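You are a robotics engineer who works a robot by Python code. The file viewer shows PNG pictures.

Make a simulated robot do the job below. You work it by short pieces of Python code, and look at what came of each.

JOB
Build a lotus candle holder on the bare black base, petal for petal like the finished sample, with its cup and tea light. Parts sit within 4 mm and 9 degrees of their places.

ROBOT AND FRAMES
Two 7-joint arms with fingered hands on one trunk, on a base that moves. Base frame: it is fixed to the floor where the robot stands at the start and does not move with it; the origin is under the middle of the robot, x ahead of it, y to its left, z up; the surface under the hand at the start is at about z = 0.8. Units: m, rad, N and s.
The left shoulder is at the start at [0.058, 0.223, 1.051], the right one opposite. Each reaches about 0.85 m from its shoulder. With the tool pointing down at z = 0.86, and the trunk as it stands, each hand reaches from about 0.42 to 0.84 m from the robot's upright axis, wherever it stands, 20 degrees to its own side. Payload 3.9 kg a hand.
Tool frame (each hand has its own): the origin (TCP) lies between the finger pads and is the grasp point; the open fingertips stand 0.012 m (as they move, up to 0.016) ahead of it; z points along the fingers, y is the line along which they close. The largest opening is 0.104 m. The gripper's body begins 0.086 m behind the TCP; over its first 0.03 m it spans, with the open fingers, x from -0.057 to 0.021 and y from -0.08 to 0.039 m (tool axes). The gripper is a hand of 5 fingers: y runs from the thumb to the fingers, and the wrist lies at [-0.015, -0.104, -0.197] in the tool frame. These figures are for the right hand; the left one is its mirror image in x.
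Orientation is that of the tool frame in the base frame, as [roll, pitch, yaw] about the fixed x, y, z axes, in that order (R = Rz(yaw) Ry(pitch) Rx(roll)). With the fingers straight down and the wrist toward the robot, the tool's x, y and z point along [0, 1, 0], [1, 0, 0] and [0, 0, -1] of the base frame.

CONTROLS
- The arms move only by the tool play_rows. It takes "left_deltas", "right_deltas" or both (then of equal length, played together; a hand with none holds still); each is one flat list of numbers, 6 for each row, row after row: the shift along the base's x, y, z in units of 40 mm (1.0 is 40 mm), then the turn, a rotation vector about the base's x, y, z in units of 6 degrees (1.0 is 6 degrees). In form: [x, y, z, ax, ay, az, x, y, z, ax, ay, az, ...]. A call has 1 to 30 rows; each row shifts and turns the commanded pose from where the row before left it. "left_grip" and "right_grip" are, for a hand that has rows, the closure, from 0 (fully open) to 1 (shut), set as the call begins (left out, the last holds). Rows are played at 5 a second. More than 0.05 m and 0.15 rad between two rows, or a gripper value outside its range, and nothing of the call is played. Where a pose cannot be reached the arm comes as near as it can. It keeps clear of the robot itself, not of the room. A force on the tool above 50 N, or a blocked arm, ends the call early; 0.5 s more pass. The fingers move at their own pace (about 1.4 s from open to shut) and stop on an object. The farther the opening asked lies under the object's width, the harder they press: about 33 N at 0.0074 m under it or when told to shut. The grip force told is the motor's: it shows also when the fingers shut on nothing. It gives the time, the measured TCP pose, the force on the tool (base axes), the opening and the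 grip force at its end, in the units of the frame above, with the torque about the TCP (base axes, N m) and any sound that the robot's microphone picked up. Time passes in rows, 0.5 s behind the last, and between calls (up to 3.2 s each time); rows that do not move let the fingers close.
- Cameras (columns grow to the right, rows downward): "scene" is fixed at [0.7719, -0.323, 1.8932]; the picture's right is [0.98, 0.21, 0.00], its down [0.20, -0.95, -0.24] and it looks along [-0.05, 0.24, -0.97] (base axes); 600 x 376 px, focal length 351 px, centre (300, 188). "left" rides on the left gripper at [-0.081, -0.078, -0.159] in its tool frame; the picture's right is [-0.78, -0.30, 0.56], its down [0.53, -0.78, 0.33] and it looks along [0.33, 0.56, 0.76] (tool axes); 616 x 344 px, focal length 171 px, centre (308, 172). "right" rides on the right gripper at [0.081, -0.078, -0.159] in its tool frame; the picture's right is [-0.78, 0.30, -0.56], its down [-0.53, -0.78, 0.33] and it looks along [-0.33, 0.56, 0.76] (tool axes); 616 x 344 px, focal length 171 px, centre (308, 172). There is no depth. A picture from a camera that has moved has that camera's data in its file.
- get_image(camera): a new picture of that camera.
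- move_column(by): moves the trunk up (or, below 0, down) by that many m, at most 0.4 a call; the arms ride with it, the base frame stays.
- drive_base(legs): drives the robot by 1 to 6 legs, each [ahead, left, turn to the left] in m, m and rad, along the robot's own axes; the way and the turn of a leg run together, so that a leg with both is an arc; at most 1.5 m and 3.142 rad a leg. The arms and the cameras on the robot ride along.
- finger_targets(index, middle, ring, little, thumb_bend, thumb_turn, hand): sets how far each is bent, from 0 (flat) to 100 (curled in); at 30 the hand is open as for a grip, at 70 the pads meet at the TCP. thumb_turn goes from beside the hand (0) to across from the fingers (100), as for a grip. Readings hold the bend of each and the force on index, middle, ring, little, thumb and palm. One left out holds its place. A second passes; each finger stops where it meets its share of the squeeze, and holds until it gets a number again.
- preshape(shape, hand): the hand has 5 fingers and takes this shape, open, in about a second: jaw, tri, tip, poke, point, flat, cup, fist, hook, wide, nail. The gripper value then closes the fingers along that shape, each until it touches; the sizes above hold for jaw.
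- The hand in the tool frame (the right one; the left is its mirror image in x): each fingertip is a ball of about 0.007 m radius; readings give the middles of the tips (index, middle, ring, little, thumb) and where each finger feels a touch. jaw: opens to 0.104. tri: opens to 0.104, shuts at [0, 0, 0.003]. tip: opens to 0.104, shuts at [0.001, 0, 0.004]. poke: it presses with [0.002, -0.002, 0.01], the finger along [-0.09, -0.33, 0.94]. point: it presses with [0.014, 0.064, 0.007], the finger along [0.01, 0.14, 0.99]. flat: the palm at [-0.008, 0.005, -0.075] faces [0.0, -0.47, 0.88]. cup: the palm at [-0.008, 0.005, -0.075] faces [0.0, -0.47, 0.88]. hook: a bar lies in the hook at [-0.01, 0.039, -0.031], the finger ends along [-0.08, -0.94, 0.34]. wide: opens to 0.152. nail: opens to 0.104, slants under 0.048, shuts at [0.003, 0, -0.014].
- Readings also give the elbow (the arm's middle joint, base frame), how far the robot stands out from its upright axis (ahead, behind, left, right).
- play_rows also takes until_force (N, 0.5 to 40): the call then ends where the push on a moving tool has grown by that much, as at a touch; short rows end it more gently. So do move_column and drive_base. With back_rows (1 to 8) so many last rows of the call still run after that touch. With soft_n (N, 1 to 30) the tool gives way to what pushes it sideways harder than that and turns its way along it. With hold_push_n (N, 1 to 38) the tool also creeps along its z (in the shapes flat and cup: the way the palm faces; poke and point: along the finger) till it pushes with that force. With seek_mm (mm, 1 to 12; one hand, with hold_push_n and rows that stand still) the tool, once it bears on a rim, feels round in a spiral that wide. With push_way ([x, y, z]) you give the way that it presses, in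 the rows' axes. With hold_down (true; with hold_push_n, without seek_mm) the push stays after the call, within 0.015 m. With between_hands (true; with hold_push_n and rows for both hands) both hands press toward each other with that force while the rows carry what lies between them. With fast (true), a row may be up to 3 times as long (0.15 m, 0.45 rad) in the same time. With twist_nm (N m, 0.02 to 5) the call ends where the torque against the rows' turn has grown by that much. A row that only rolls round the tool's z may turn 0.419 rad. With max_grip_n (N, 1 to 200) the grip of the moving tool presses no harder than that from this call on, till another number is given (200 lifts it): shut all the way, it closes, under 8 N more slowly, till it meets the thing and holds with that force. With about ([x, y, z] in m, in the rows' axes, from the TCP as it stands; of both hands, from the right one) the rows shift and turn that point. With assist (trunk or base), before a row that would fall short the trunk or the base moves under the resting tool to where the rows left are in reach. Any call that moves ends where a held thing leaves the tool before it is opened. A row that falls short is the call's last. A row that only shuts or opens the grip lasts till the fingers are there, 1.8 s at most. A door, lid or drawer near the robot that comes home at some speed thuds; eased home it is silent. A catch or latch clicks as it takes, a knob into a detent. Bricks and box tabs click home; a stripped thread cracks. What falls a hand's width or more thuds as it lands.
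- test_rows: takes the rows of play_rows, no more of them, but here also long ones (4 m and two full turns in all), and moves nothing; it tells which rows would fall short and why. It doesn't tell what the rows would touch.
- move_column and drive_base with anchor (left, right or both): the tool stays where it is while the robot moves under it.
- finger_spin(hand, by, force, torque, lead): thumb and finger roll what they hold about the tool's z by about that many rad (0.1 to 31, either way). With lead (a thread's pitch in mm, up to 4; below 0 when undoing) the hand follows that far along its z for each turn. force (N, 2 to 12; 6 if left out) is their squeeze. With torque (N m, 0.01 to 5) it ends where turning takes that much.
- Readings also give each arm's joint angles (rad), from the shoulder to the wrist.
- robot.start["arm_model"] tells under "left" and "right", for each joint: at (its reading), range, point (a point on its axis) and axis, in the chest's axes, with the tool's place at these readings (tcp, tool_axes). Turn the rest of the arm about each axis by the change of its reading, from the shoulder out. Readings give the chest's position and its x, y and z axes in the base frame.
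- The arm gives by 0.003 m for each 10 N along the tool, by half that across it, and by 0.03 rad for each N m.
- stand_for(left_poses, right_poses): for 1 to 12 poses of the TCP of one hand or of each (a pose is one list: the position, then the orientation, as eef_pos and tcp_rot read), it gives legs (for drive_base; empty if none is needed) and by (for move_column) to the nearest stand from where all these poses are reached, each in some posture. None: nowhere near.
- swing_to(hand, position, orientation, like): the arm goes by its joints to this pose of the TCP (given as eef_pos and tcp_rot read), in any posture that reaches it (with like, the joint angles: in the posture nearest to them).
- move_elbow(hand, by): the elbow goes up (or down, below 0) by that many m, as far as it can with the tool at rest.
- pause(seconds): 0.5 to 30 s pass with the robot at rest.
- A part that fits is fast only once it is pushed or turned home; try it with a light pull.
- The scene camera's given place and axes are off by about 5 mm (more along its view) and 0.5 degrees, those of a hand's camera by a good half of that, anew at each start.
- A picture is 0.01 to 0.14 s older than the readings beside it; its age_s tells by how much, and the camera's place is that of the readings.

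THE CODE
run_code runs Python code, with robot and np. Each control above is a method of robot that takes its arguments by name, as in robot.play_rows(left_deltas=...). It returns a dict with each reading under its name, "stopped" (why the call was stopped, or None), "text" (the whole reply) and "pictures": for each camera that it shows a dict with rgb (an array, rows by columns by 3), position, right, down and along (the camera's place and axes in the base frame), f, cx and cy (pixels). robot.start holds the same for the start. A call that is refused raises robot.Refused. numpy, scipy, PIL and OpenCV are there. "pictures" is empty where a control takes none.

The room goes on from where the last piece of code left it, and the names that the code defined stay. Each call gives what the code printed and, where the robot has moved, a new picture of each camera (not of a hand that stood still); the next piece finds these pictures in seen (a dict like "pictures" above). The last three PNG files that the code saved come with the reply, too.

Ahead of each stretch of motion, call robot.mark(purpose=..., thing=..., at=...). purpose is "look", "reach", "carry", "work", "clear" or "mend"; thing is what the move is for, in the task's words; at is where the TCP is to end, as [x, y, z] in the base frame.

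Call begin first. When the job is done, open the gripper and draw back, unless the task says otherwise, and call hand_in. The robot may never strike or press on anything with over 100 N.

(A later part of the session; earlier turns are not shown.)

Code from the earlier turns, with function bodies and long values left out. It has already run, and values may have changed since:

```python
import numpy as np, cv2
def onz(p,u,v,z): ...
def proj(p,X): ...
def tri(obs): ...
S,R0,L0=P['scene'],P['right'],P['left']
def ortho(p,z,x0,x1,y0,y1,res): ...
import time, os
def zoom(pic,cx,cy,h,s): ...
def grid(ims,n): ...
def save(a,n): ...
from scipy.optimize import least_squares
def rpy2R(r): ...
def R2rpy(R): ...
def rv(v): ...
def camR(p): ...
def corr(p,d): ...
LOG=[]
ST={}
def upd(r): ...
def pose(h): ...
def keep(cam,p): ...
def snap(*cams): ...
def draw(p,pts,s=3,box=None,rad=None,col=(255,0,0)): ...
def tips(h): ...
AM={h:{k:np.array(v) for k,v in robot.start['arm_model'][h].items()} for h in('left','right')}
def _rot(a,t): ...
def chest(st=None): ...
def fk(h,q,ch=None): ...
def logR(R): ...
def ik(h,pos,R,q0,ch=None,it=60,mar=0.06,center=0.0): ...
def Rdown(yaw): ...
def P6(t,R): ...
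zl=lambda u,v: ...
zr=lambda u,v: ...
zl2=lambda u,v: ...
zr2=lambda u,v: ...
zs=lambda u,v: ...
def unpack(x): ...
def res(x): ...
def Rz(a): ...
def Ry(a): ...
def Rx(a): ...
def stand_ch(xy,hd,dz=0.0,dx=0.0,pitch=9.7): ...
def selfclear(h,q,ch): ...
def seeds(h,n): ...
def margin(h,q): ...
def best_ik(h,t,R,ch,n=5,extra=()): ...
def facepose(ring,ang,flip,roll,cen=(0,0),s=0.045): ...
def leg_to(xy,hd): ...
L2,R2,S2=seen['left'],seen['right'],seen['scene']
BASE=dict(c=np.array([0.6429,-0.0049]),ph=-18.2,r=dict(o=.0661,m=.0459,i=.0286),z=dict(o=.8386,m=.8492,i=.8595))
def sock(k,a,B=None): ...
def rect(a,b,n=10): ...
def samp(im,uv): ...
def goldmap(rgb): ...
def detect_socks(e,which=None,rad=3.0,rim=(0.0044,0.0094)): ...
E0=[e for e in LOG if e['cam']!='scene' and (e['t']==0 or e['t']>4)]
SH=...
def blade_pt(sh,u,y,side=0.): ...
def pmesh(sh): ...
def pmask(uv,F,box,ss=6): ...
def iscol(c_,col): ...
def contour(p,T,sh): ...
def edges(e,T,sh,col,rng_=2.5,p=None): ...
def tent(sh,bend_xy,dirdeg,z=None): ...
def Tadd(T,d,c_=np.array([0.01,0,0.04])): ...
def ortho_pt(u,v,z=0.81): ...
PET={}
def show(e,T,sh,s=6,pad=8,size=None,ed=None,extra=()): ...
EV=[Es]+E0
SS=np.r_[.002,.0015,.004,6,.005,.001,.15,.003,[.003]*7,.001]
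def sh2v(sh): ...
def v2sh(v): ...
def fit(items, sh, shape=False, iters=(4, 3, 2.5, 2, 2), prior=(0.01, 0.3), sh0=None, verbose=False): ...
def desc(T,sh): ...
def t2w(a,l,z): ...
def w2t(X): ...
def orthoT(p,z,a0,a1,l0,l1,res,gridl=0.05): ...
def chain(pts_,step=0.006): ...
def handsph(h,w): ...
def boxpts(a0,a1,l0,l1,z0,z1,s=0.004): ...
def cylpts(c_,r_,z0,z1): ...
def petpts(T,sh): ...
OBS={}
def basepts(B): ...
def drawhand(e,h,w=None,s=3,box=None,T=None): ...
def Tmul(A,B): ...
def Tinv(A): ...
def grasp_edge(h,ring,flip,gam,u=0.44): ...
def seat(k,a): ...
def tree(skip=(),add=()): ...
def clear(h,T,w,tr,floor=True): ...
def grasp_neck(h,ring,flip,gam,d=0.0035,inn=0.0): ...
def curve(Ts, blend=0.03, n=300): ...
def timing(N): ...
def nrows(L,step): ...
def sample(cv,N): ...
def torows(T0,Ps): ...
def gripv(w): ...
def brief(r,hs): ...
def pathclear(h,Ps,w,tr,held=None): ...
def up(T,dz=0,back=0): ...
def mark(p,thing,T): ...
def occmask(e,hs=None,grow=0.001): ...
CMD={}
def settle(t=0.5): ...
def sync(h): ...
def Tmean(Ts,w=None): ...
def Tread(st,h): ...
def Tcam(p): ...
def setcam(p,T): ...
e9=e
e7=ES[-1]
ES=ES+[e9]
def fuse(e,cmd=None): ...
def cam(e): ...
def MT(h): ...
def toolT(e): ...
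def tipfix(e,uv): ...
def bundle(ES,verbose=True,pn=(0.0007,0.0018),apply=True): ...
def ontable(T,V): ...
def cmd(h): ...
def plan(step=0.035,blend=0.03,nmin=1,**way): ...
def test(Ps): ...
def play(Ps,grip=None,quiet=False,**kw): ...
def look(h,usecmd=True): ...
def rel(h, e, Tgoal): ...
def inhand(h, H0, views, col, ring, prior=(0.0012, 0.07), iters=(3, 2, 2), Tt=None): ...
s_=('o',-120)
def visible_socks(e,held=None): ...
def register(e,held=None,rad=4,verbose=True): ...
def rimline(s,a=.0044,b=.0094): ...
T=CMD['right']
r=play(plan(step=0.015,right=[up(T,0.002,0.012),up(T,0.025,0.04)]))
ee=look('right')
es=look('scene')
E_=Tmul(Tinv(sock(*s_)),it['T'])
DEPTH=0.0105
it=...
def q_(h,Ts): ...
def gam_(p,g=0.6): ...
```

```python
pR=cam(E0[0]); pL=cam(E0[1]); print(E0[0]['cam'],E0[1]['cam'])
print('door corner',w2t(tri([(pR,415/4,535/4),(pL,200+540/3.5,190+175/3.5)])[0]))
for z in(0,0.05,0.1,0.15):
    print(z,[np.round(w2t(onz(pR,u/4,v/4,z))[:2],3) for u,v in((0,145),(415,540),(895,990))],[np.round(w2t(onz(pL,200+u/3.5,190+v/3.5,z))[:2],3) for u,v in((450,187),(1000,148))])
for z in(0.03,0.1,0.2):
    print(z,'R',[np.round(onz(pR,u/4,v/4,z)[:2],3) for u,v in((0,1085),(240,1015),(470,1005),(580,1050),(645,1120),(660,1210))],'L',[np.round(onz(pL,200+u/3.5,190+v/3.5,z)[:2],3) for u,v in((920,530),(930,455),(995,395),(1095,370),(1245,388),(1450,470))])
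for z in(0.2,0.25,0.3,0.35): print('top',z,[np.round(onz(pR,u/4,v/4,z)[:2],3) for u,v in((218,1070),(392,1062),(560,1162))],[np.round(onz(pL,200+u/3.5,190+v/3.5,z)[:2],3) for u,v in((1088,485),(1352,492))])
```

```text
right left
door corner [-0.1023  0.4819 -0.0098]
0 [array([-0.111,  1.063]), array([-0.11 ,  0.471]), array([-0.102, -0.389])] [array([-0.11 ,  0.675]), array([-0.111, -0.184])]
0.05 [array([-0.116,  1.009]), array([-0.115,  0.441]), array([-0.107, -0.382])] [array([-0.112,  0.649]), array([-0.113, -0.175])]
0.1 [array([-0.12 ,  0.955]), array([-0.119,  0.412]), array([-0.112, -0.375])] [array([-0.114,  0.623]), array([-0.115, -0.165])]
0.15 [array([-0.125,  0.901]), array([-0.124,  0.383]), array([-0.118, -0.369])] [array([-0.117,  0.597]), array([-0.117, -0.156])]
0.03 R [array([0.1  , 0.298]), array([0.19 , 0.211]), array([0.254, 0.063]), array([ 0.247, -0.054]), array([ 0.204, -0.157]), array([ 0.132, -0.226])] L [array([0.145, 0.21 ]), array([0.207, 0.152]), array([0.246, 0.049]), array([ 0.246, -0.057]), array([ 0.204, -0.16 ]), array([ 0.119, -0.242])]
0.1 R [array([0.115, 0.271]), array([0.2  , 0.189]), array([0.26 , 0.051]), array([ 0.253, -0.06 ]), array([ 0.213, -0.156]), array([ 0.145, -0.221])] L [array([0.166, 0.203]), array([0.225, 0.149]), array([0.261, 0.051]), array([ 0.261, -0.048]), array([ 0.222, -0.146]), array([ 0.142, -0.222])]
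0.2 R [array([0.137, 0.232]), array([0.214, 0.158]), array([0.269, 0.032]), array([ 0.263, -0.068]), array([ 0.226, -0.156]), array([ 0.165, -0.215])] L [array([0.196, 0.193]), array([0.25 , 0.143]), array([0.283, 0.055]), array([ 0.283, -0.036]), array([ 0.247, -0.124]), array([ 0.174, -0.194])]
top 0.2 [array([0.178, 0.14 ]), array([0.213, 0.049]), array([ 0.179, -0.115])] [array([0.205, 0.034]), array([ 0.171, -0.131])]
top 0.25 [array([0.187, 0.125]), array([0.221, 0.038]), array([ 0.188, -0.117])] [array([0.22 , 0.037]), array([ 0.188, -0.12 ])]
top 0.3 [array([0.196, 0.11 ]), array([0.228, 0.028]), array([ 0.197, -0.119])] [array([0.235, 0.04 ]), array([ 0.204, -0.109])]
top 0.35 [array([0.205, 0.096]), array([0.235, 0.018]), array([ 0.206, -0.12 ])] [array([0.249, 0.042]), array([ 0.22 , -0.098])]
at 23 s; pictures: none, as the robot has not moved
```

```python
def selfclear(h,q,ch):
    t,R,P_,A=fk(h,q,ch); cam_=t+R@np.array([0.081 if h=='right' else -0.081,-0.078,-0.159])
    pts_=np.array([P_[3],(P_[3]+P_[5])/2,P_[5],cam_,(P_[5]+t)/2,P_[3]*0.65+P_[1]*0.35]); L=(pts_-ch[0])@ch[1]
    lo=np.array([-0.1,-0.15,-0.4]);hi=np.array([0.15,0.15,0.35])
    d=np.linalg.norm(np.maximum(0,np.maximum(lo-L,L-hi)),axis=1)-np.array([.06,.055,.06,.04,.045,.05])
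    return d.min(), min(P_[3][2]-0.06,P_[5][2]-0.05)
def score(h,q,ch):
    sc,zt=selfclear(h,q,ch); return min(margin(h,q),sc*10,(zt-0.84)*10,q[3]-0.15)
def best_ik(h,t,R,ch,n=5,extra=(),enough=9):
    b=None; w=t+R@np.array([-.015 if h=='right' else .015,-.1045,-.197]); sh_=ch[0]+ch[1]@AM[h]['point'][1]
    if np.linalg.norm(w-sh_)>0.635: return (-1,None)
    for q0 in list(extra)+seeds(h,n):
        q,e=ik(h,t,R,q0,ch,it=24,center=0.25)
        if e<1e-3:
            m=score(h,q,ch)
            if b is None or m>b[0]: b=(m,q)
            if m>enough: break
    return b or (-1,None)
def stT(a,l,hd,dz=0.,dx=0.,pitch=9.7): return stand_ch(t2w(a,l,0)[:2],hd-18.03,dz,dx,pitch)
def G_(h,k,f,g): return grasp_neck(h,PET[k]['ring'],f,g,d=0.0045)
jobsL={'b1':Tmul(PET['b1']['T'],G_('left','b1',0,24)),'o180':Tmul(seat('o',180),G_('left','b1',0,24)),'g1':Tmul(PET['g1']['T'],G_('left','g1',1,34)),'g2':Tmul(PET['g2']['T'],G_('left','g2',1,44)),'b2':Tmul(PET['b2']['T'],G_('left','b2',1,40)),
 'o0':Tmul(seat('o',0),G_('left','g2',1,44)),'o120':Tmul(seat('o',120),G_('left','g1',1,34)),'o60':Tmul(seat('o',60),G_('left','b2',1,40)),'o-60':Tmul(seat('o',-60),G_('left','b2',1,40)),
 'p1':Tmul(PET['p1']['T'],G_('left','p1',0,26)),'m-150':Tmul(seat('m',-150),G_('left','p1',0,26))}
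print(' '*18,' '.join('%6s'%k for k in jobsL)); t0=time.time(); last={}
for a in(-0.42,-0.46):
  for hd in(0,-20,-35):
    for l in(-0.05,0.05,0.15):
        ch=stT(a,l,hd); row=[]
        for k,T in jobsL.items():
            m,q=best_ik('left',*T,ch,5,[last[k]] if k in last else [],0.5); row.append(m)
            if q is not None: last[k]=q
        print('%5.2f %5.2f %4d   '%(a,l,hd),' '.join('%6.2f'%m for m in row))
print(time.time()-t0)
```

```text
b1   o180     g1     g2     b2     o0   o120    o60   o-60     p1  m-150
-0.42 -0.05    0      0.47   0.45   0.56  -1.00  -1.00   0.27   0.28   0.15   0.54   0.53   0.46
-0.42  0.05    0      0.63   0.46   0.54   0.13   0.42   0.41   0.13   0.29   0.62   0.36   0.57
-0.42  0.15    0      0.72   0.51   0.54   0.15   0.65   0.56  -1.00   0.18   0.49   0.29   0.58
-0.42 -0.05  -20      0.55   0.31   0.55   0.64   0.60  -1.00   0.27  -1.00   0.45   0.32   0.18
-0.42  0.05  -20      0.47   0.40   0.41   0.73   0.79   0.12   0.25   0.20   0.55   0.17   0.27
-0.42  0.15  -20      0.42   0.60   0.38   0.78   0.85   0.34   0.17   0.35   0.74  -1.00   0.46
-0.42 -0.05  -35      0.38   0.14   0.42   0.65   0.66  -1.00  -1.00  -1.00   0.27   0.09  -1.00
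-0.42  0.05  -35      0.37   0.20   0.38   0.84   0.74  -1.00   0.21  -1.00   0.33   0.12   0.07
-0.42  0.15  -35      0.27   0.07   0.19   0.84   0.95   0.13   0.20   0.30   0.50  -1.00   0.24
-0.46 -0.05    0      0.35   0.38   0.64  -1.00  -1.00   0.41   0.33   0.35   0.91   0.67   0.39
-0.46  0.05    0      0.54   0.75   0.61  -1.00  -1.00   0.54   0.14   0.44   0.72   0.42   0.43
-0.46  0.15    0      0.69   0.48   0.58  -1.00  -1.00   0.56  -1.00   0.24   0.43   0.19   0.54
-0.46 -0.05  -20      0.64   0.46   0.60   0.31  -1.00   0.14   0.24   0.07   0.60   0.50   0.32
-0.46  0.05  -20      0.63   0.55   0.47   0.59   0.52   0.24   0.23   0.24   0.70   0.29   0.40
-0.46  0.15  -20      0.58   0.52   0.51   0.66   0.88   0.45   0.16   0.37   0.86   0.18   0.59
-0.46 -0.05  -35      0.49   0.28   0.58   0.54   0.38  -1.00   0.08  -1.00   0.42   0.17   0.16
-0.46  0.05  -35      0.51   0.33   0.51   0.66   0.72  -1.00   0.18   0.08   0.48   0.21   0.20
-0.46  0.15  -35      0.41   0.49   0.41   0.71   0.93   0.23   0.18   0.23   0.64   0.06   0.36
10.16442060470581
at 23 s; pictures: none, as the robot has not moved
```

```python
def oracle(h,Ts,a,l,hd):
    x0,y0,h0=ST['robot x, y, heading']; Sc=(np.array([x0,y0,0]),Rz(np.degrees(h0))); Sn=(t2w(a,l,0),Rz(hd-18.03)); M=Tmul(Sc,Tinv(Sn))
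    return [robot.stand_for(**{h+'_poses':[P6(*Tmul(M,T))]})['text'].replace('\n',' ').replace('legs: ','') for T in Ts]
for k,o in zip(jobsL,oracle('left',jobsL.values(),-0.45,0.08,-16)): print(k,o)
rest=(t2w(-0.01,-0.24,0.99),Rdown(-18+10))
T=CMD['right']; Ps=plan(right=[(T[0]+[0,-0.02,0.05],T[1]),rest],blend=0.05); print(len(Ps['right']),test(Ps)); print(pathclear('right',Ps['right'],0.03,tree()))
```

```text
b1 [] by: 0.0
o180 [] by: 0.1
g1 [] by: 0.0
g2 [[0.0, 0.075, 0.0], [0.0, 0.0, -0.262]] by: -0.1
b2 [[0.0, 0.075, 0.0]] by: -0.1
o0 [] by: 0.1
o120 [[0.0, -0.075, 0.0]] by: 0.1
o60 [] by: 0.1
o-60 [] by: 0.0
p1 [] by: 0.0
m-150 [] by: 0.1
13 every row is in reach
hand 46 68 79 78 77 82 92 105 121 138 152 147 145 min:base
at 23 s; pictures: scene
```

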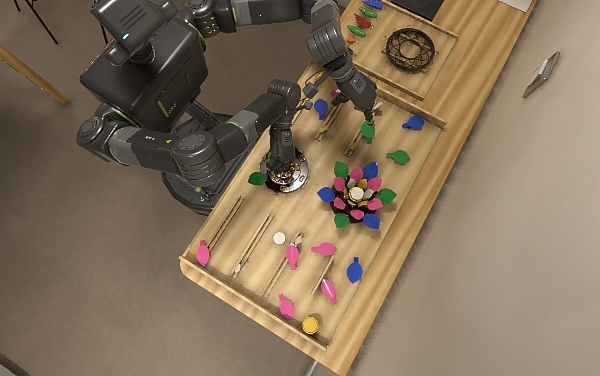

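```python
mark('clear','green petal',rest)
r=play(Ps)
e=look('right'); register(e)
for k,o in zip(jobsL,oracle('left',jobsL.values(),-0.45,0.08,-16)): print(k,o)
def test_to(h,Ts):
    cv,L=curve([CMD[h]]+list(Ts),0.03); P_=sample(cv,min(30,nrows(L,0.035))); return test({h:P_})
for k in('b1','o180','g1','o0','o120','o60','g2'): print(k,test_to('left',[up(jobsL[k],0.08),jobsL[k]]))
```

```text
right t 26.7 stop: None pos [0.5584, -0.2291, 0.9884] F [0.1, 0.2, -0.9] w 0.0217 gf 0.0 ff [0.0, 0.0, 0.0, 0.0, 0.0, 0.1] q [2.4, 1.161, -1.841, 2.192, -1.648, 1.262, -2.26]
    right joints allow a turn about the tool's z of: [5.585, -0.524]
   err mm [ 0.   0.2 -1.6] deg [ 0.39 -0.09  0.28]
rms 0.58 base [ 0.6413 -0.0035] -18.02 [0.066  0.0456 0.0285] [0.8393 0.8492 0.8593] sd [0.0007 0.0008 0.0006]
 mounts [-0.0824 -0.0775 -0.1594] [ 0.082  -0.0794 -0.1591]
 tool corr mm [(-0.7, 0.7, 0.6), (-0.2, 0.3, -0.3), (0.4, -0.3, 0.3), (0.4, -0.2, -0.2), (-0.0, 0.0, 0.2), (0.1, -0.2, 0.2)]
 socks 17 [0.1 0.3 0.1 0.1 0.  0.  0.  0.2 0.1 0.1 0.2 0.1 0.1 0.  0.  0.1 0. ]
b1 [] by: 0.0
o180 [] by: 0.0
g1 [] by: 0.0
g2 [[0.0, 0.075, 0.0], [0.0, 0.0, -0.262]] by: -0.1
b2 [[0.0, 0.075, 0.0]] by: -0.1
o0 [] by: 0.0
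o120 [] by: 0.0
o60 [] by: 0.0
o-60 [] by: 0.0
p1 [] by: 0.0
m-150 [] by: 0.0
b1 every row is in reach
o180 every row is in reach
g1 every row is in reach
o0 every row is in reach
o120 every row is in reach
o60 every row is in reach
g2 left hand would fall short: row 11, 12 (row 11: the arm is stretched; short by 0.02 m and 0.105 rad; the last pose is in reach with the trunk moved by -0.1 m; with assist the robot looks for a place from which the rows are in reach)
at 27 s; pictures: scene, right
```

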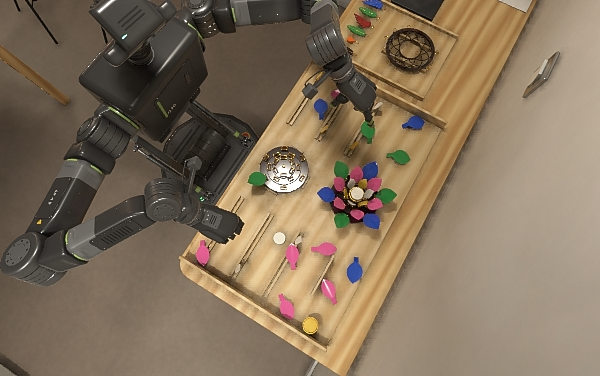

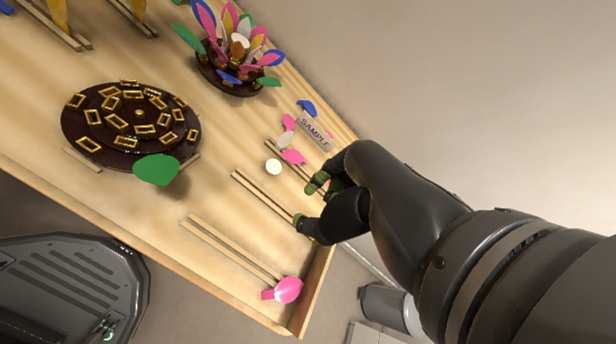

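```python
def approach(h,k,f,g,via=(),back=0.035,w=0.024,d=0.0045,inn=0.0007,go=True,blend=0.04):
    it=PET[k]; G=grasp_neck(h,it['ring'],f,g,d=d,inn=inn); Tp=Tmul(it['T'],G); it['G']=G
    Ps=plan(blend=blend,**{h:list(via)+[up(Tp,0,back+0.03),up(Tp,0,back)]}); tx=test(Ps); print(len(Ps[h]),tx); print(pathclear(h,Ps[h],w,tree()),' at grasp',clear(h,Tp,w,tree([k])))
    if not go or 'every row' not in tx: return
    mark('reach',it['col']+' petal',Tp); r=play(Ps,grip={h:w})
    return measure(h,k)
def measure(h,k,show_=True):
    it=PET[k]; e=look(h); register(e); sh=SH[it['ring']]; print(' was',desc(it['T'],sh))
    it['views']=list(it['views'])+[e]; fit([it],sh,iters=(3,2,2)); print(' now',desc(it['T'],sh),it['n'],np.round(it['sd'][:3]*1000,1))
    X=toolT(e); tp=X[0]+np.array(ST[h+'_fingertips'])[[0,4]]@X[1].T
    if show_: save(np.hstack([show(e,it['T'],sh,size=700,pad=14,ed=edges(e,it['T'],sh,it['col'])),draw(cam(e),tp,10,(275,160,345,230),0.006)]),'a.png')
    return e
r=upd(robot.preshape(shape='tip',hand='left'))
e=approach('left','b1',0,25)
```

```text
25 every row is in reach
hand 154 151 149 140 132 125 118 111 105 99 91 83 76 69 65 62 61 62 63 66 64 57 47 29 23 min:b1  at grasp (np.float64(0.0012458371389357029), np.str_('racks'))
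left t 33.7 stop: None pos [0.7146, 0.225, 0.8596] F [0.1, 0.0, -0.7] w 0.0245 gf 0.1 ff [0.1, 0.0, 0.0, 0.0, 0.1, 0.1] q [1.21, 0.922, -0.808, 1.602, 2.019, -1.819, -1.922]
    left joints allow a turn about the tool's z of: [1.396, -1.745]
   err mm [-1.2  1.6  0.4] deg [0.12 0.02 0.29]
 socks 0 []
 was bend [0.7182 0.2139 0.8263] dir 106.1 beta 45.9 roll 0.5 zmin 0.8108 stem 0.8108 tip 0.8122
 now bend [0.7185 0.2146 0.8254] dir 105.8 beta 46.5 roll 0.0 zmin 0.8101 stem 0.8101 tip 0.8107 [45, 18, 62, 0, 67, 33] [0.2 0.2 0.3]
at 34 s; pictures: scene, left, a.png
```

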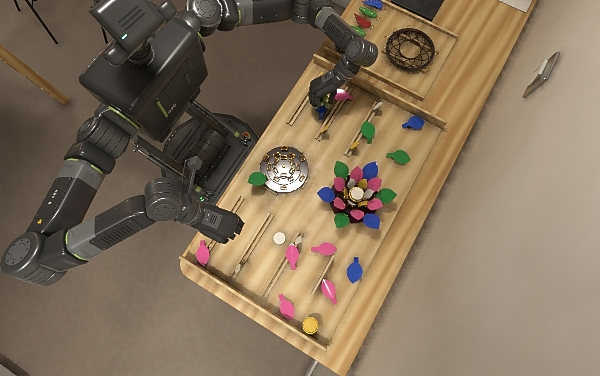

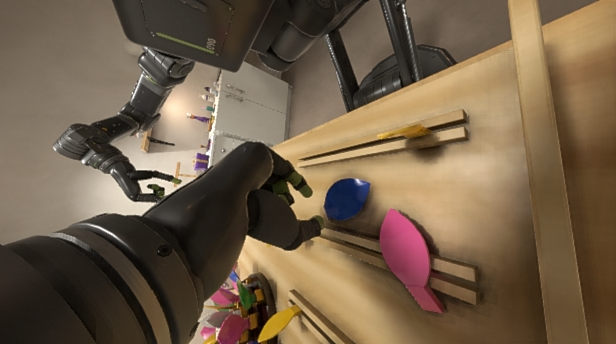

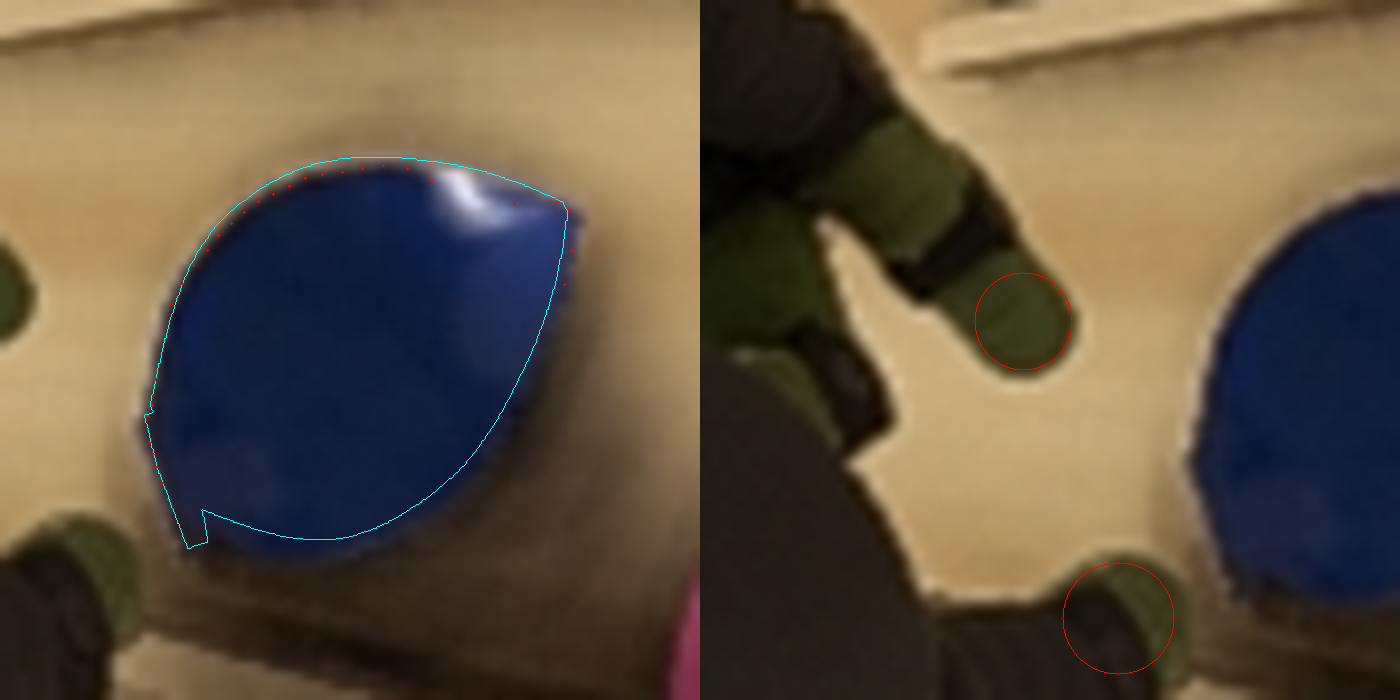

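```python
def fit(items,sh,shape=False,iters=(4,3,2.5,2,2),prior=(0.01,0.3),sh0=None,verbose=False,ref=None):
    v0=sh2v(sh0 or sh); T0=[it['T'] for it in items]
    def W(T,L): return T if L is None else (L[0]+L[1]@T[0],L[1]@T[1])
    for rg in iters:
        obs=[]
        for i,it in enumerate(items):
            it['n']=[]
            for e in it['views']:
                e,L=e if isinstance(e,tuple) else (e,None); p=cam(e); Tw=W(it['T'],L); ed=edges(e,Tw,sh,it['col'],rg,p); it['n'].append(0 if ed is None else len(ed))
                dist=max(0.05,(Tw[0]-p['position'])@p['along'])
                so=0.05 if (e is ref or (L is not None and e['cam']==it.get('hand'))) else (0.3 if e['cam']=='scene' else np.hypot(0.0007*171/dist,0.3))
                if ed is not None and len(ed)>4: obs.append((i,p,L,ed,0.6 if e['cam']=='scene' else 0.35,so))
        n=len(items); vs=sh2v(sh); V0=pmesh(sh)[0]; no=len(obs)
        def res(x):
            V=pmesh(v2sh(vs+x[6*n+2*no:]*SS))[0] if shape else V0; out=[]
            Ts=[Tadd(it['T'],x[6*i:6*i+6]) for i,it in enumerate(items)]
            for j,(i,p,L,ed,sg,so) in enumerate(obs):
                T=W(Ts[i],L); o=x[6*n+2*j:6*n+2*j+2]; uv=proj(p,T[0]+V[ed[:,0].astype(int)]@T[1].T)+o
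                out.append(((uv-ed[:,1:3])*ed[:,3:5]).sum(1)/sg); out.append(o/so)
            for i in range(n):
                c_=np.array([.01,0,.04]); out+= [(Ts[i][0]+Ts[i][1]@c_-T0[i][0]-T0[i][1]@c_)/prior[0],logR(Ts[i][1]@T0[i][1].T)/prior[1]]
                if items[i].get('con'): out.append(items[i]['con'](Ts[i],V))
            if shape: out.append(((vs+x[6*n+2*no:]*SS)-v0)/SS*2)
            return np.concatenate(out)
        N=6*n+2*no+(len(vs) if shape else 0)
        s=least_squares(res,np.zeros(N),loss='soft_l1',x_scale='jac',max_nfev=12)
        for i,it in enumerate(items): it['T']=Tadd(it['T'],s.x[6*i:6*i+6])
        if shape: sh=v2sh(vs+s.x[6*n+2*no:]*SS)
    sd=np.sqrt(np.diag(np.linalg.pinv(s.jac.T@s.jac)))
    for i,it in enumerate(items): it['sd']=sd[6*i:6*i+6]; it['rms']=np.sqrt(np.mean(s.fun**2))
    if verbose: print('rms',np.sqrt(np.mean(s.fun**2)),{k:np.round(v,4).tolist() for k,v in sh.items()})
    return sh
def look(h,usecmd=True):
    e=keep(h,robot.get_image(camera=h)['pictures'][h])
    if h!='scene': fuse(e,CMD[h] if usecmd else None); e['nodark']=False
    e['occ']=occmask(e,grow=0.0); return e
def measure(h,k,e=None):
    it=PET[k]; sh=SH[it['ring']]
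    if e is None: e=look(h); register(e); it['views']=list(it['views'])+[e]
    print(' was',desc(it['T'],sh)); fit([it],sh,iters=(3,2,2),ref=e); print(' now',desc(it['T'],sh),it['n'],np.round(it['sd'][:3]*1000,1))
    save(show(e,it['T'],sh,size=600,pad=14,ed=edges(e,it['T'],sh,it['col'])),'a.png'); return e
def inhand(h,H0,views,col,ring,prior=(0.0012,0.07),iters=(3,2,2),Tt=None,nk=np.array([0,0,0.016])):
    vs=[(e,toolT(e) if e['cam']==h else Tt) for e in views]; n0=H0[0]+H0[1]@nk
    it=dict(T=H0,col=col,hand=h,views=vs,con=lambda T,V:np.r_[(T[0]+T[1]@nk-n0)/prior[0],logR(T[1]@H0[1].T)/prior[1]]*1.5)
    fit([it],SH[ring],iters=iters,prior=(0.05,1.)); H=it['T']
    print(' in hand: neck',np.round((H[0]+H[1]@nk)*1000,1),'rot change (petal axes)',np.round(np.degrees(logR(H0[1].T@H[1])),1),it['n'],'rms %.2f'%it['rms'],'sd deg',np.round(np.degrees(it['sd'][3:]),1)); return H
e['nodark']=False; e['occ']=occmask(e,grow=0); tipfix(e,(275+32.0,160+32.2)); e['socks']={}; ES.append(e); bundle(ES)
measure('left','b1',e)
```

```text
rms 0.58 base [ 0.6413 -0.0037] -18.02 [0.0659 0.0456 0.0285] [0.8393 0.8492 0.8592] sd [0.0006 0.0006 0.0006]
 mounts [-0.0826 -0.0774 -0.1592] [ 0.0819 -0.0792 -0.1589]
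 tool corr mm [(-0.1, 0.3, -0.3), (0.4, -0.3, 0.3), (0.5, -0.2, -0.2), (-0.0, -0.0, 0.2), (0.0, -0.2, 0.2), (0.0, 0.0, 0.0)]
 was bend [0.7185 0.2146 0.8254] dir 105.8 beta 46.5 roll 0.0 zmin 0.8101 stem 0.8101 tip 0.8107
 now bend [0.7204 0.2154 0.8259] dir 106.0 beta 46.0 roll 0.1 zmin 0.8105 stem 0.8105 tip 0.8117 [48, 17, 65, 0, 65, 54] [0.2 0.4 0.5]
at 34 s; pictures: a.png
```

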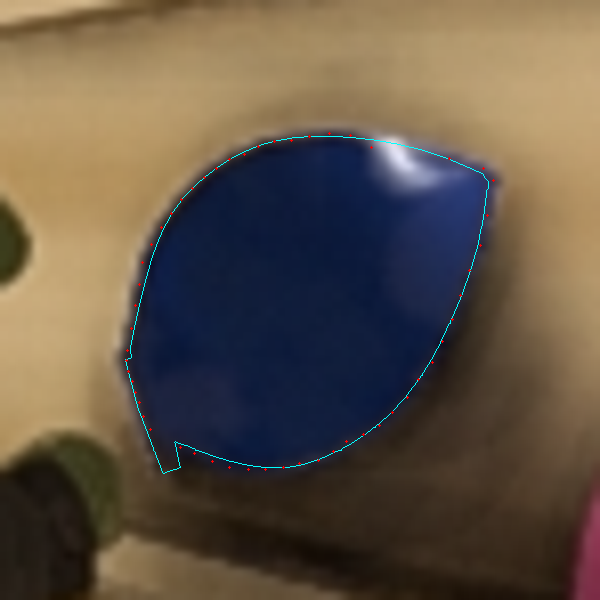

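```python
def descend(h,k,e,w=0.024):
    it=PET[k]; Tp=Tmul(it['T'],it['G']); CMD[h]=toolT(e); print(' clearance',clear(h,Tp,w,tree([k])))
    Ps=plan(step=0.012,**{h:[up(Tp,0,0.015),Tp]}); r=play(Ps,until_force=5,quiet=True); brief(r,[h])
    e2=look(h,not r['stopped']); register(e2,verbose=False); it['views']=list(it['views'])+[e2]
    fit([it],SH[it['ring']],iters=(3,2),ref=e2,prior=(0.002,0.03)); X=Tmul(Tinv(it['T']),toolT(e2)); off=X[0]-it['G'][0]
    print(' offset from grasp (petal frame) mm',np.round(off*1000,1),it['n'],np.round(np.degrees(logR(X[1]@it['G'][1].T)),1)); return e2,off
def close_lift(h,k,e2,off,lift=0.03,force=10,back=0.0):
    it=PET[k]; Tt=toolT(e2); CMD[h]=Tt
    Tc=Tt
    if np.linalg.norm(off)>0.0012:
        Tc=(Tt[0]-it['T'][1]@off,Tt[1]); play({h:[Tc]},quiet=True,grip={h:min(0.02,ST[h+'_width'])} if it['ring']!='i' else None)
    r=play({h:[Tc]},grip={h:0.0},max_grip_n=force,quiet=True); brief(r,[h])
    H0=Tmul(Tinv(Tc),it['T']); mark('carry',it['col']+' petal',up(Tc,lift,back))
    r=play(plan(step=0.014,**{h:[up(Tc,lift,back)]}),quiet=True); brief(r,[h])
    e3=look(h); e3['occ']=occmask(e3,grow=-0.001); it['H']=inhand(h,H0,[e3],it['col'],it['ring']); it['hv']=[e3]
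    T=Tmul(toolT(e3),it['H']); sh=SH[it['ring']]
    save(np.hstack([show(e2,it['T'],sh,size=600,pad=10),show(e3,T,sh,size=600,pad=10,ed=edges(e3,T,sh,it['col']))]),'a.png'); return e3
e2,off=descend('left','b1',e)
if np.linalg.norm(off)<0.003: e3=close_lift('left','b1',e2,off)
else: save(show(e2,PET['b1']['T'],SH['o'],size=600,pad=10),'a.png')
```

```text
clearance (np.float64(-0.000383025109730142), np.str_('racks'))
left t 35.9 stop: None pos [0.7202, 0.2134, 0.827] F [-2.0, 0.7, 2.0] w 0.0241 gf 0.1 ff [0.0, 0.1, 0.0, 0.0, 2.0, 0.1] q [1.162, 0.888, -0.829, 1.573, 1.957, -1.78, -1.976]
    left joints allow a turn about the tool's z of: [1.396, -1.745]
 offset from grasp (petal frame) mm [0.  0.4 0.9] [46, 17, 63, 0, 65, 54, 50] [-0.  -0.4 -0.1]
left t 37.0 stop: None pos [0.7189, 0.2139, 0.8265] F [-0.7, -0.3, -0.2] w 0.0139 gf 4.4 ff [4.6, 0.0, 0.0, 0.0, 4.6, 0.0] q [1.162, 0.887, -0.829, 1.574, 1.958, -1.78, -1.974]
    left joints allow a turn about the tool's z of: [1.396, -1.745]
left t 38.2 stop: None pos [0.719, 0.2142, 0.8551] F [0.1, 0.1, -0.2] w 0.0115 gf 4.6 ff [3.4, 0.0, 0.1, 0.0, 3.3, 0.0] q [1.211, 0.883, -0.806, 1.581, 1.99, -1.822, -1.923]
    left joints allow a turn about the tool's z of: [1.396, -1.745]
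 in hand: neck [-1.6 -0.2  3.2] rot change (petal axes) [-1.8  4.5 -1.7] [49] rms 0.88 sd deg [0.8 0.6 0.9]
at 38 s; pictures: scene, left, a.png
```

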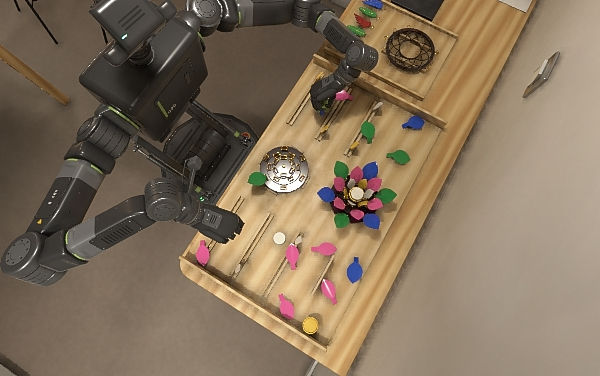

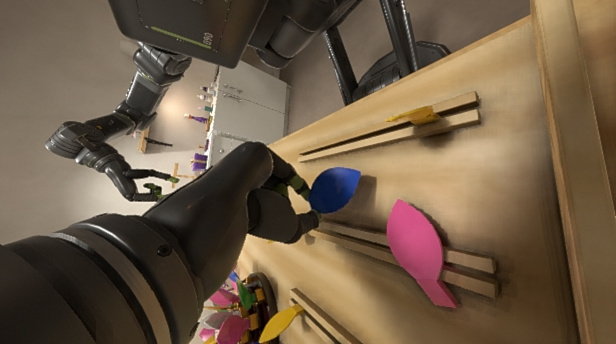

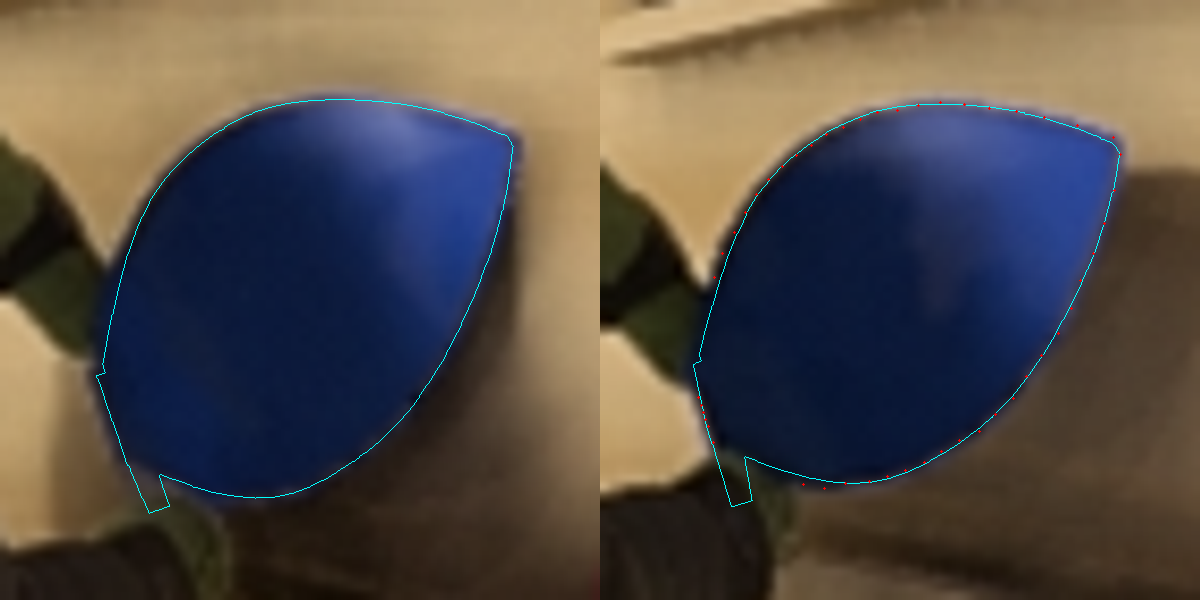

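```python
g3l=dict(T=tent(SH['o'],[0.5583,-0.2287],-128.8),col='green',views=EV+[e7,e9],con=ontable); fit([g3l],SH['o'],iters=(3,2))
g3p=dict(T=PET['g3']['T'],col='green',views=[ee,[x_ for x_ in ES if x_['cam']=='right'][-1],[x_ for x_ in LOG if x_['cam']=='scene' and x_['t']>22][0]])
its=[g3l,g3p]+[PET[k] for k in('b1','b3','g2')]
SS=np.r_[.001,.0004,.002,4,.004,.0004,.1,.003,[.002]*7,.001]
SH['o']=fit(its,SH['o'],shape=True,iters=(2,2),verbose=True)
for i_ in its: print(desc(i_['T'],SH['o']),i_['n'])
it=PET['b1']; it['H']=inhand('left',Tmul(Tinv(toolT(e2)),it['T']),[e3],'blue','o',prior=(0.001,0.1))
def carry(h,k,s,hov=0.008,via=None,go=True,lift=0.05,blend=0.04,frac=0.6):
    it=PET[k]; H=it['H']; Tpl=Tmul(seat(*s),Tinv(H)); Th=up(Tpl,DEPTH+hov); T0=CMD[h]
    if via is None:
        p=T0[0]*(1-frac)+Th[0]*frac; p[2]=max(T0[0][2],Th[0][2])+lift; via=[up(T0,lift*0.7),(p,rv(logR(Th[1]@T0[1].T)*0.75)@T0[1])]
    Ps=plan(blend=blend,**{h:list(via)+[up(Th,0.03),Th]}); tx=test(Ps); print(len(Ps[h]),tx); tr=tree([k]); print(pathclear(h,Ps[h],0.015,tr,petpts(H,SH[it['ring']])),'| seated',clear(h,Tpl,0.021,tr))
    if not go or 'every row' not in tx: return
    mark('carry',it['col']+' petal',Tpl); r=play(Ps); return check(h,k,s)
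def check(h,k,s,refit=True,prior=(0.0008,0.05)):
    it=PET[k]; o='left' if h=='right' else 'right'; sh=SH[it['ring']]
    e=look(h); hp=dict(T=Tmul(toolT(e),it['H']),ring=it['ring']); register(e,hp); eo=look(o); register(eo,hp,verbose=False); es=look('scene'); es['nodark']=True
    e['occ']=occmask(e,grow=-0.001); Tt=toolT(e)
    if refit: it['H']=inhand(h,it['H'],[e,eo,es],it['col'],it['ring'],Tt=Tt,prior=prior)
    T=Tmul(Tt,it['H']); E_=Tmul(Tinv(sock(*s)),T); print(' stem end in socket frame',np.round(E_[0]*1000,1),np.round(np.degrees(logR(E_[1])),1))
    save(np.hstack([show(x_,T,sh,size=500,pad=14,extra=[rimline(s)],ed=edges(x_,T,sh,it['col'])) for x_ in(e,eo,es)]),'a.png'); return e
carry('left','b1',('o',180),go=False)
```

```text
rms 0.7565265500318983 {'ws': 0.0128, 'ts': 0.003, 'Ls': 0.0215, 'th': 58.5046, 'Lb': 0.0619, 'tb': 0.0012, 'kv': 0.0096, 'kl': -0.0036, 'w': [0.0074, 0.015, 0.0213, 0.0229, 0.021, 0.0144, 0.0072, 0.0009]}
bend [ 0.5575 -0.2286  0.8254] dir -128.9 beta 46.1 roll -0.3 zmin 0.8092 stem 0.8094 tip 0.8092 [51, 11, 0, 51, 0, 25, 11]
bend [ 0.5909 -0.0494  0.8494] dir -140.9 beta 1.1 roll -2.3 zmin 0.8276 stem 0.8276 tip 0.8802 [40, 8, 35]
bend [0.7191 0.2155 0.8266] dir 105.9 beta 45.4 roll 0.8 zmin 0.8104 stem 0.8104 tip 0.8112 [46, 16, 62, 0, 66, 55, 52]
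bend [ 0.9195 -0.243   0.8262] dir -88.1 beta 45.3 roll -1.0 zmin 0.8099 stem 0.8099 tip 0.8108 [61, 34, 41, 54, 66]
bend [0.9747 0.1188 0.8267] dir 2.5 beta 47.0 roll -0.2 zmin 0.8095 stem 0.8110 tip 0.8095 [40, 7, 12, 7, 46]
 in hand: neck [-1.1 -0.1  4.2] rot change (petal axes) [-2.4  5.1 -1.1] [49] rms 0.65 sd deg [0.6 0.5 0.7]
16 every row is in reach
hand 39 54 50 47 49 54 61 69 74 70 63 48 40 33 18 14 min:base
  petal 34 46 43 44 49 55 62 72 70 63 57 43 34 28 15 9 | seated (np.float64(-0.0008890745287305143), np.str_('base'))
at 38 s; pictures: scene
```

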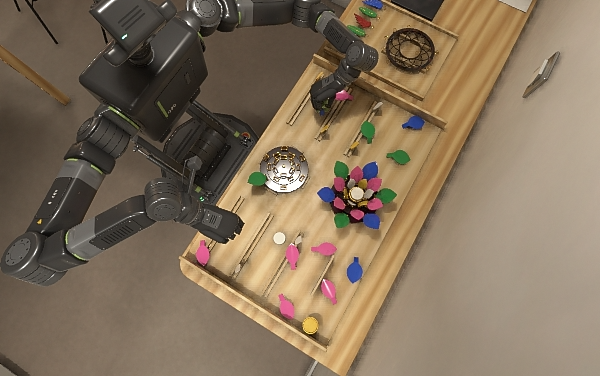

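```python
DEPTH=0.0118
e=carry('left','b1',('o',180))
```

```text
16 every row is in reach
hand 39 54 50 47 49 54 61 69 74 70 63 48 40 33 18 14 min:base
  petal 34 46 43 44 49 55 62 72 70 63 57 43 34 28 15 9 | seated (np.float64(-0.0020289934877516765), np.str_('base'))
left t 42.4 stop: None pos [0.5793, 0.0159, 0.8655] F [-0.3, -0.2, -0.2] w 0.0128 gf 4.6 ff [4.2, 0.0, 0.0, 0.0, 4.2, 0.0] q [1.363, 0.494, -1.136, 1.665, 1.965, -1.4, -0.291]
    left joints allow a turn about the tool's z of: [1.571, -3.84]
   err mm [-2.2  0.  -0.9] deg [-0.08 -0.3  -0.12]
rms 0.58 base [ 0.6418 -0.0035] -18.08 [0.0659 0.0456 0.0285] [0.8391 0.849  0.8591] sd [0.0005 0.0005 0.0006]
 mounts [-0.0824 -0.0768 -0.1588] [ 0.0824 -0.079  -0.159 ]
 tool corr mm [(0.5, -0.3, 0.3), (0.6, -0.2, -0.2), (0.1, 0.0, 0.2), (0.1, -0.2, 0.1), (0.0, -0.0, 0.0), (-0.4, -0.5, 0.1)]
 socks 3 [0.1 0.1 0.1]
 in hand: neck [-1.3 -0.5  2.1] rot change (petal axes) [-0.1  2.2  0.3] [49, 27, 25] rms 0.87 sd deg [0.3 0.3 0.5]
 stem end in socket frame [0.3 0.4 9.7] [-0.1  2.4  0.3]
at 42 s; pictures: scene, left, a.png
```

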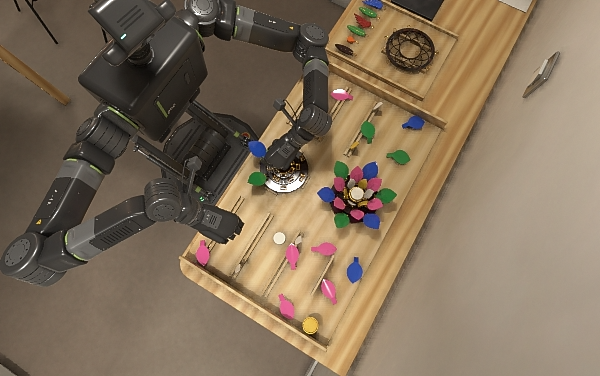

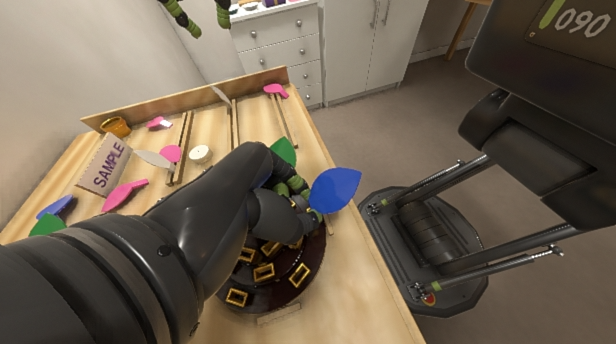

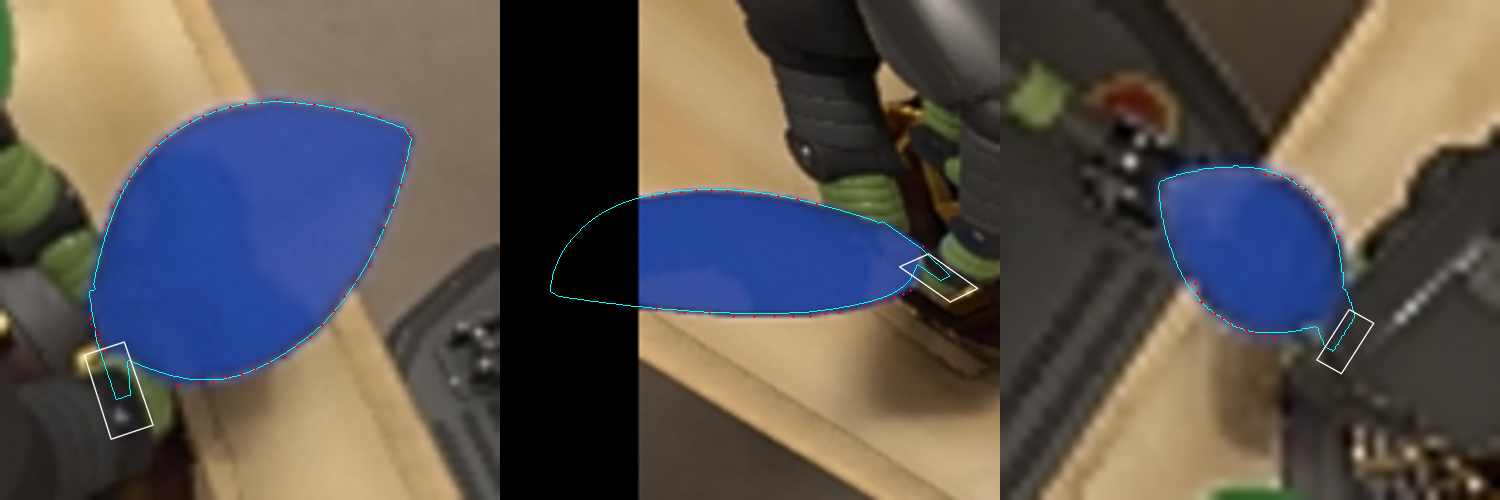

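```python
def insert(h,k,s,e,force=3.5,over=0.0015):
    it=PET[k]; H=it['H']; CMD[h]=toolT(e); Tpl=Tmul(seat(*s),Tinv(H)); mark('work',it['col']+' petal',Tpl)
    z0=(Tmul(CMD[h],H)[0]-sock(*s)[0])[2]
    zs=[max(z0-0.002,0.005),0.003]+list(np.arange(0.001,-DEPTH-over-0.0005,-0.002))
    r=play({h:[up(Tpl,DEPTH+z) for z in zs]},until_force=force,quiet=True); print(' ',str(r['stopped'])[:18],r[h+'_force'],'w',r[h+'_width'],'gf',r[h+'_grasp_force'],[l for l in r['text'].split('\n') if 'sound' in l or 'click' in l or 'thud' in l])
    e2=look(h,False); register(e2,dict(T=Tmul(toolT(e2),H),ring=it['ring']),verbose=False); Tt=toolT(e2); e2['occ']=occmask(e2,grow=-0.001)
    o='left' if h=='right' else 'right'; eo=look(o); es=look('scene'); eo['d']=[x_ for x_ in LOG if x_['cam']==o][-2].get('d',0)
    H2=inhand(h,H,[e2,eo,es],it['col'],it['ring'],Tt=Tt,prior=(0.001,0.08)); T=Tmul(Tt,H2); it['Tin']=T
    E_=Tmul(Tinv(sock(*s)),T); print(' stem end in socket frame',np.round(E_[0]*1000,1),np.round(np.degrees(logR(E_[1])),1))
    save(np.hstack([show(x_,T,SH[it['ring']],size=500,pad=14,extra=[rimline(s)]) for x_ in(e2,eo,es)]),'a.png')
    return E_
def release(h,k,s,w=0.023,back=0.04,dz=0.025,first=None):
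    it=PET[k]; T=CMD[h]; mark('clear',it['col']+' petal',up(T,dz,back)); it['T']=seat(*s); it['placed']=s; it['con']=None
    r=play({h:[T]},grip={h:w},quiet=True)
    Ps=plan(step=0.016,**{h:[first or up(T,0.002,0.012),up(T,dz,back)]}); r=play(Ps,quiet=True); brief(r,[h])
    return verify(h,k,s)
def verify(h,k,s):
    it=PET[k]; o='left' if h=='right' else 'right'; e=look(h); register(e,verbose=False); eo=look(o); eo['d']=[x_ for x_ in LOG if x_['cam']==o][-2].get('d',0); es=look('scene')
    it['views']=[e,eo,es]; fit([it],SH[it['ring']],iters=(3,2,2),prior=(0.002,0.08)); E_=Tmul(Tinv(sock(*s)),it['T'])
    print(' placed',k,s,np.round(E_[0]*1000,1),np.round(np.degrees(logR(E_[1])),1),it['n'])
    save(np.hstack([show(x_,it['T'],SH[it['ring']],size=500,pad=14,extra=[rimline(s)]) for x_ in(e,eo,es)]),'b.png'); return e
E_=insert('left','b1',('o',180),e)
```

```text
stopped in row 9 ( [-0.4, 0.8, 1.2] w 0.0117 gf 8.2 []
 in hand: neck [-1.6 -0.7  1.3] rot change (petal axes) [-0.  -1.4 -0.4] [49, 31, 27] rms 0.69 sd deg [0.3 0.3 0.5]
 stem end in socket frame [-0.6 -0.8 -4.8] [-0.1 -1.3 -0.2]
at 45 s; pictures: scene, left, a.png
```

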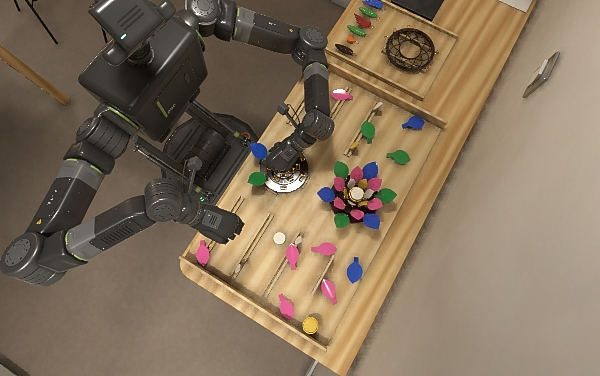

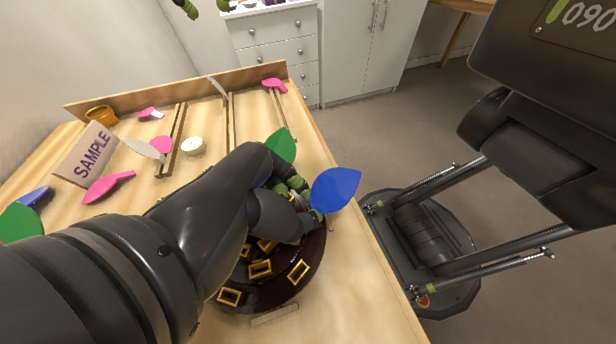

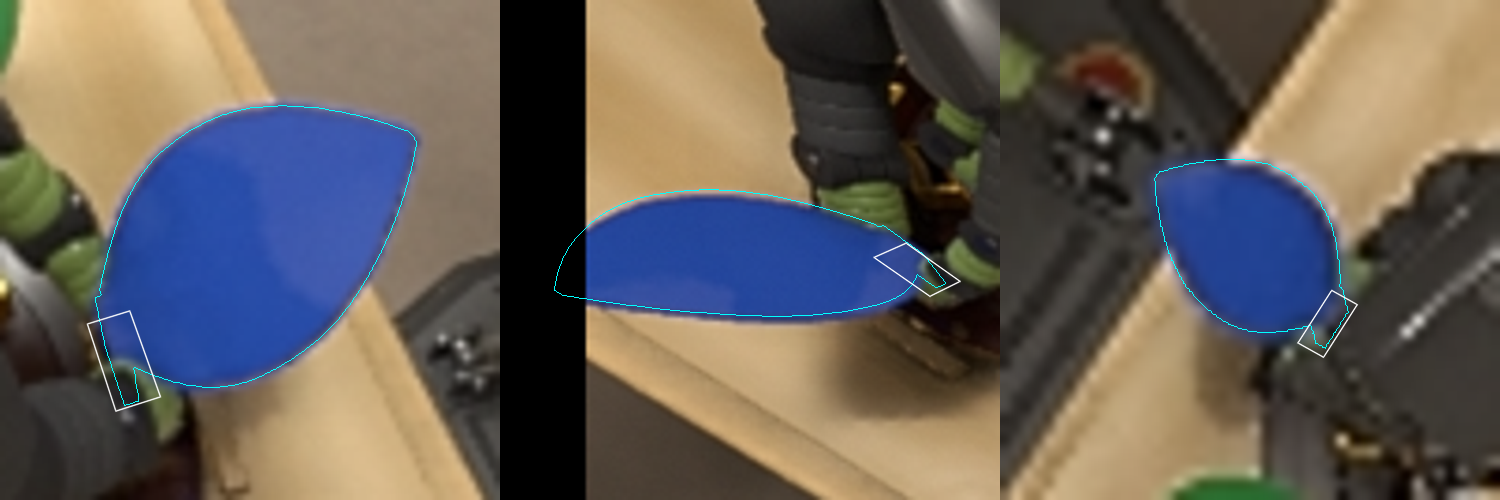

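```python
r=settle(); print('\n'.join(l for l in r['text'].split('\n') if l.startswith('left')))
eL=[x_ for x_ in LOG if x_['cam']=='left'][-1]; Tt=toolT(eL); S_=handsph('left',0.012); X=Tt[0]+S_[:,:3]@Tt[1].T; tr=tree(['b1']); d=tr[0].query(X)[0]-S_[:,3]
for i in np.argsort(d)[:6]: print(S_[i],round(d[i]*1000,1))
print('tips in socket frame',(Tt[0]+np.array(r['left_fingertips'])@Tt[1].T-sock('o',180)[0])@sock('o',180)[1])
eR=[x_ for x_ in LOG if x_['cam']=='right'][-1]
save(np.hstack([draw(cam(eR),[],8,(30,90,130,190)),draw(cam(eL),[],8,(250,160,350,260))]),'a.png')
```

```text
left_eef_pos: [0.581, 0.0163, 0.8505]
left_tcp_rot: [3.106, 0.556, -0.322]
left_force: [0.8, 0.1, -0.7]
left_mean force: [0.02, 0.77, 0.47]
left_moment: [0.0, 0.0, 0.02]
left_width: 0.0124
left_grasp_force: 4.5
left_shape: tip
left_bend: [66.0, 100.0, 100.0, 100.0, 66.0, 100.0]
left_finger forces: [5.4, 0.0, 0.1, 0.0, 5.7, 0.0]
left_fingertips: [[-0.0006, 0.0117, 0.0042], [0.0081, -0.0021, -0.0592], [0.0251, -0.0038, -0.066], [0.0369, -0.005, -0.0708], [-0.0001, -0.0122, 0.0017]]
left_touch: [[-0.0015, 0.0081, 0.0022], -, -, -, [-0.0009, -0.0074, 0.0017]]
left_joint angles: [1.33, 0.483, -1.14, 1.623, 1.974, -1.41, -0.319]
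left_elbow: [0.6386, 0.374, 0.946]
[ 0.028  0.01  -0.037  0.009] 0.6
[ 0.028  0.01  -0.037  0.009] 0.6
[ 0.028   0.0185 -0.0385  0.0092] 0.8
[-0.     -0.013   0.003   0.0075] 1.5
[ 0.045   0.027  -0.05    0.0095] 1.5
[ 0.045   0.027  -0.05    0.0095] 1.5
tips in socket frame [[-0.0004  0.0118  0.0086]
 [-0.041  -0.0039  0.0575]
 [-0.0591 -0.0057  0.0543]
 [-0.0716 -0.007   0.0521]
 [-0.0019 -0.0122  0.0097]]
at 45 s; pictures: scene, a.png
```

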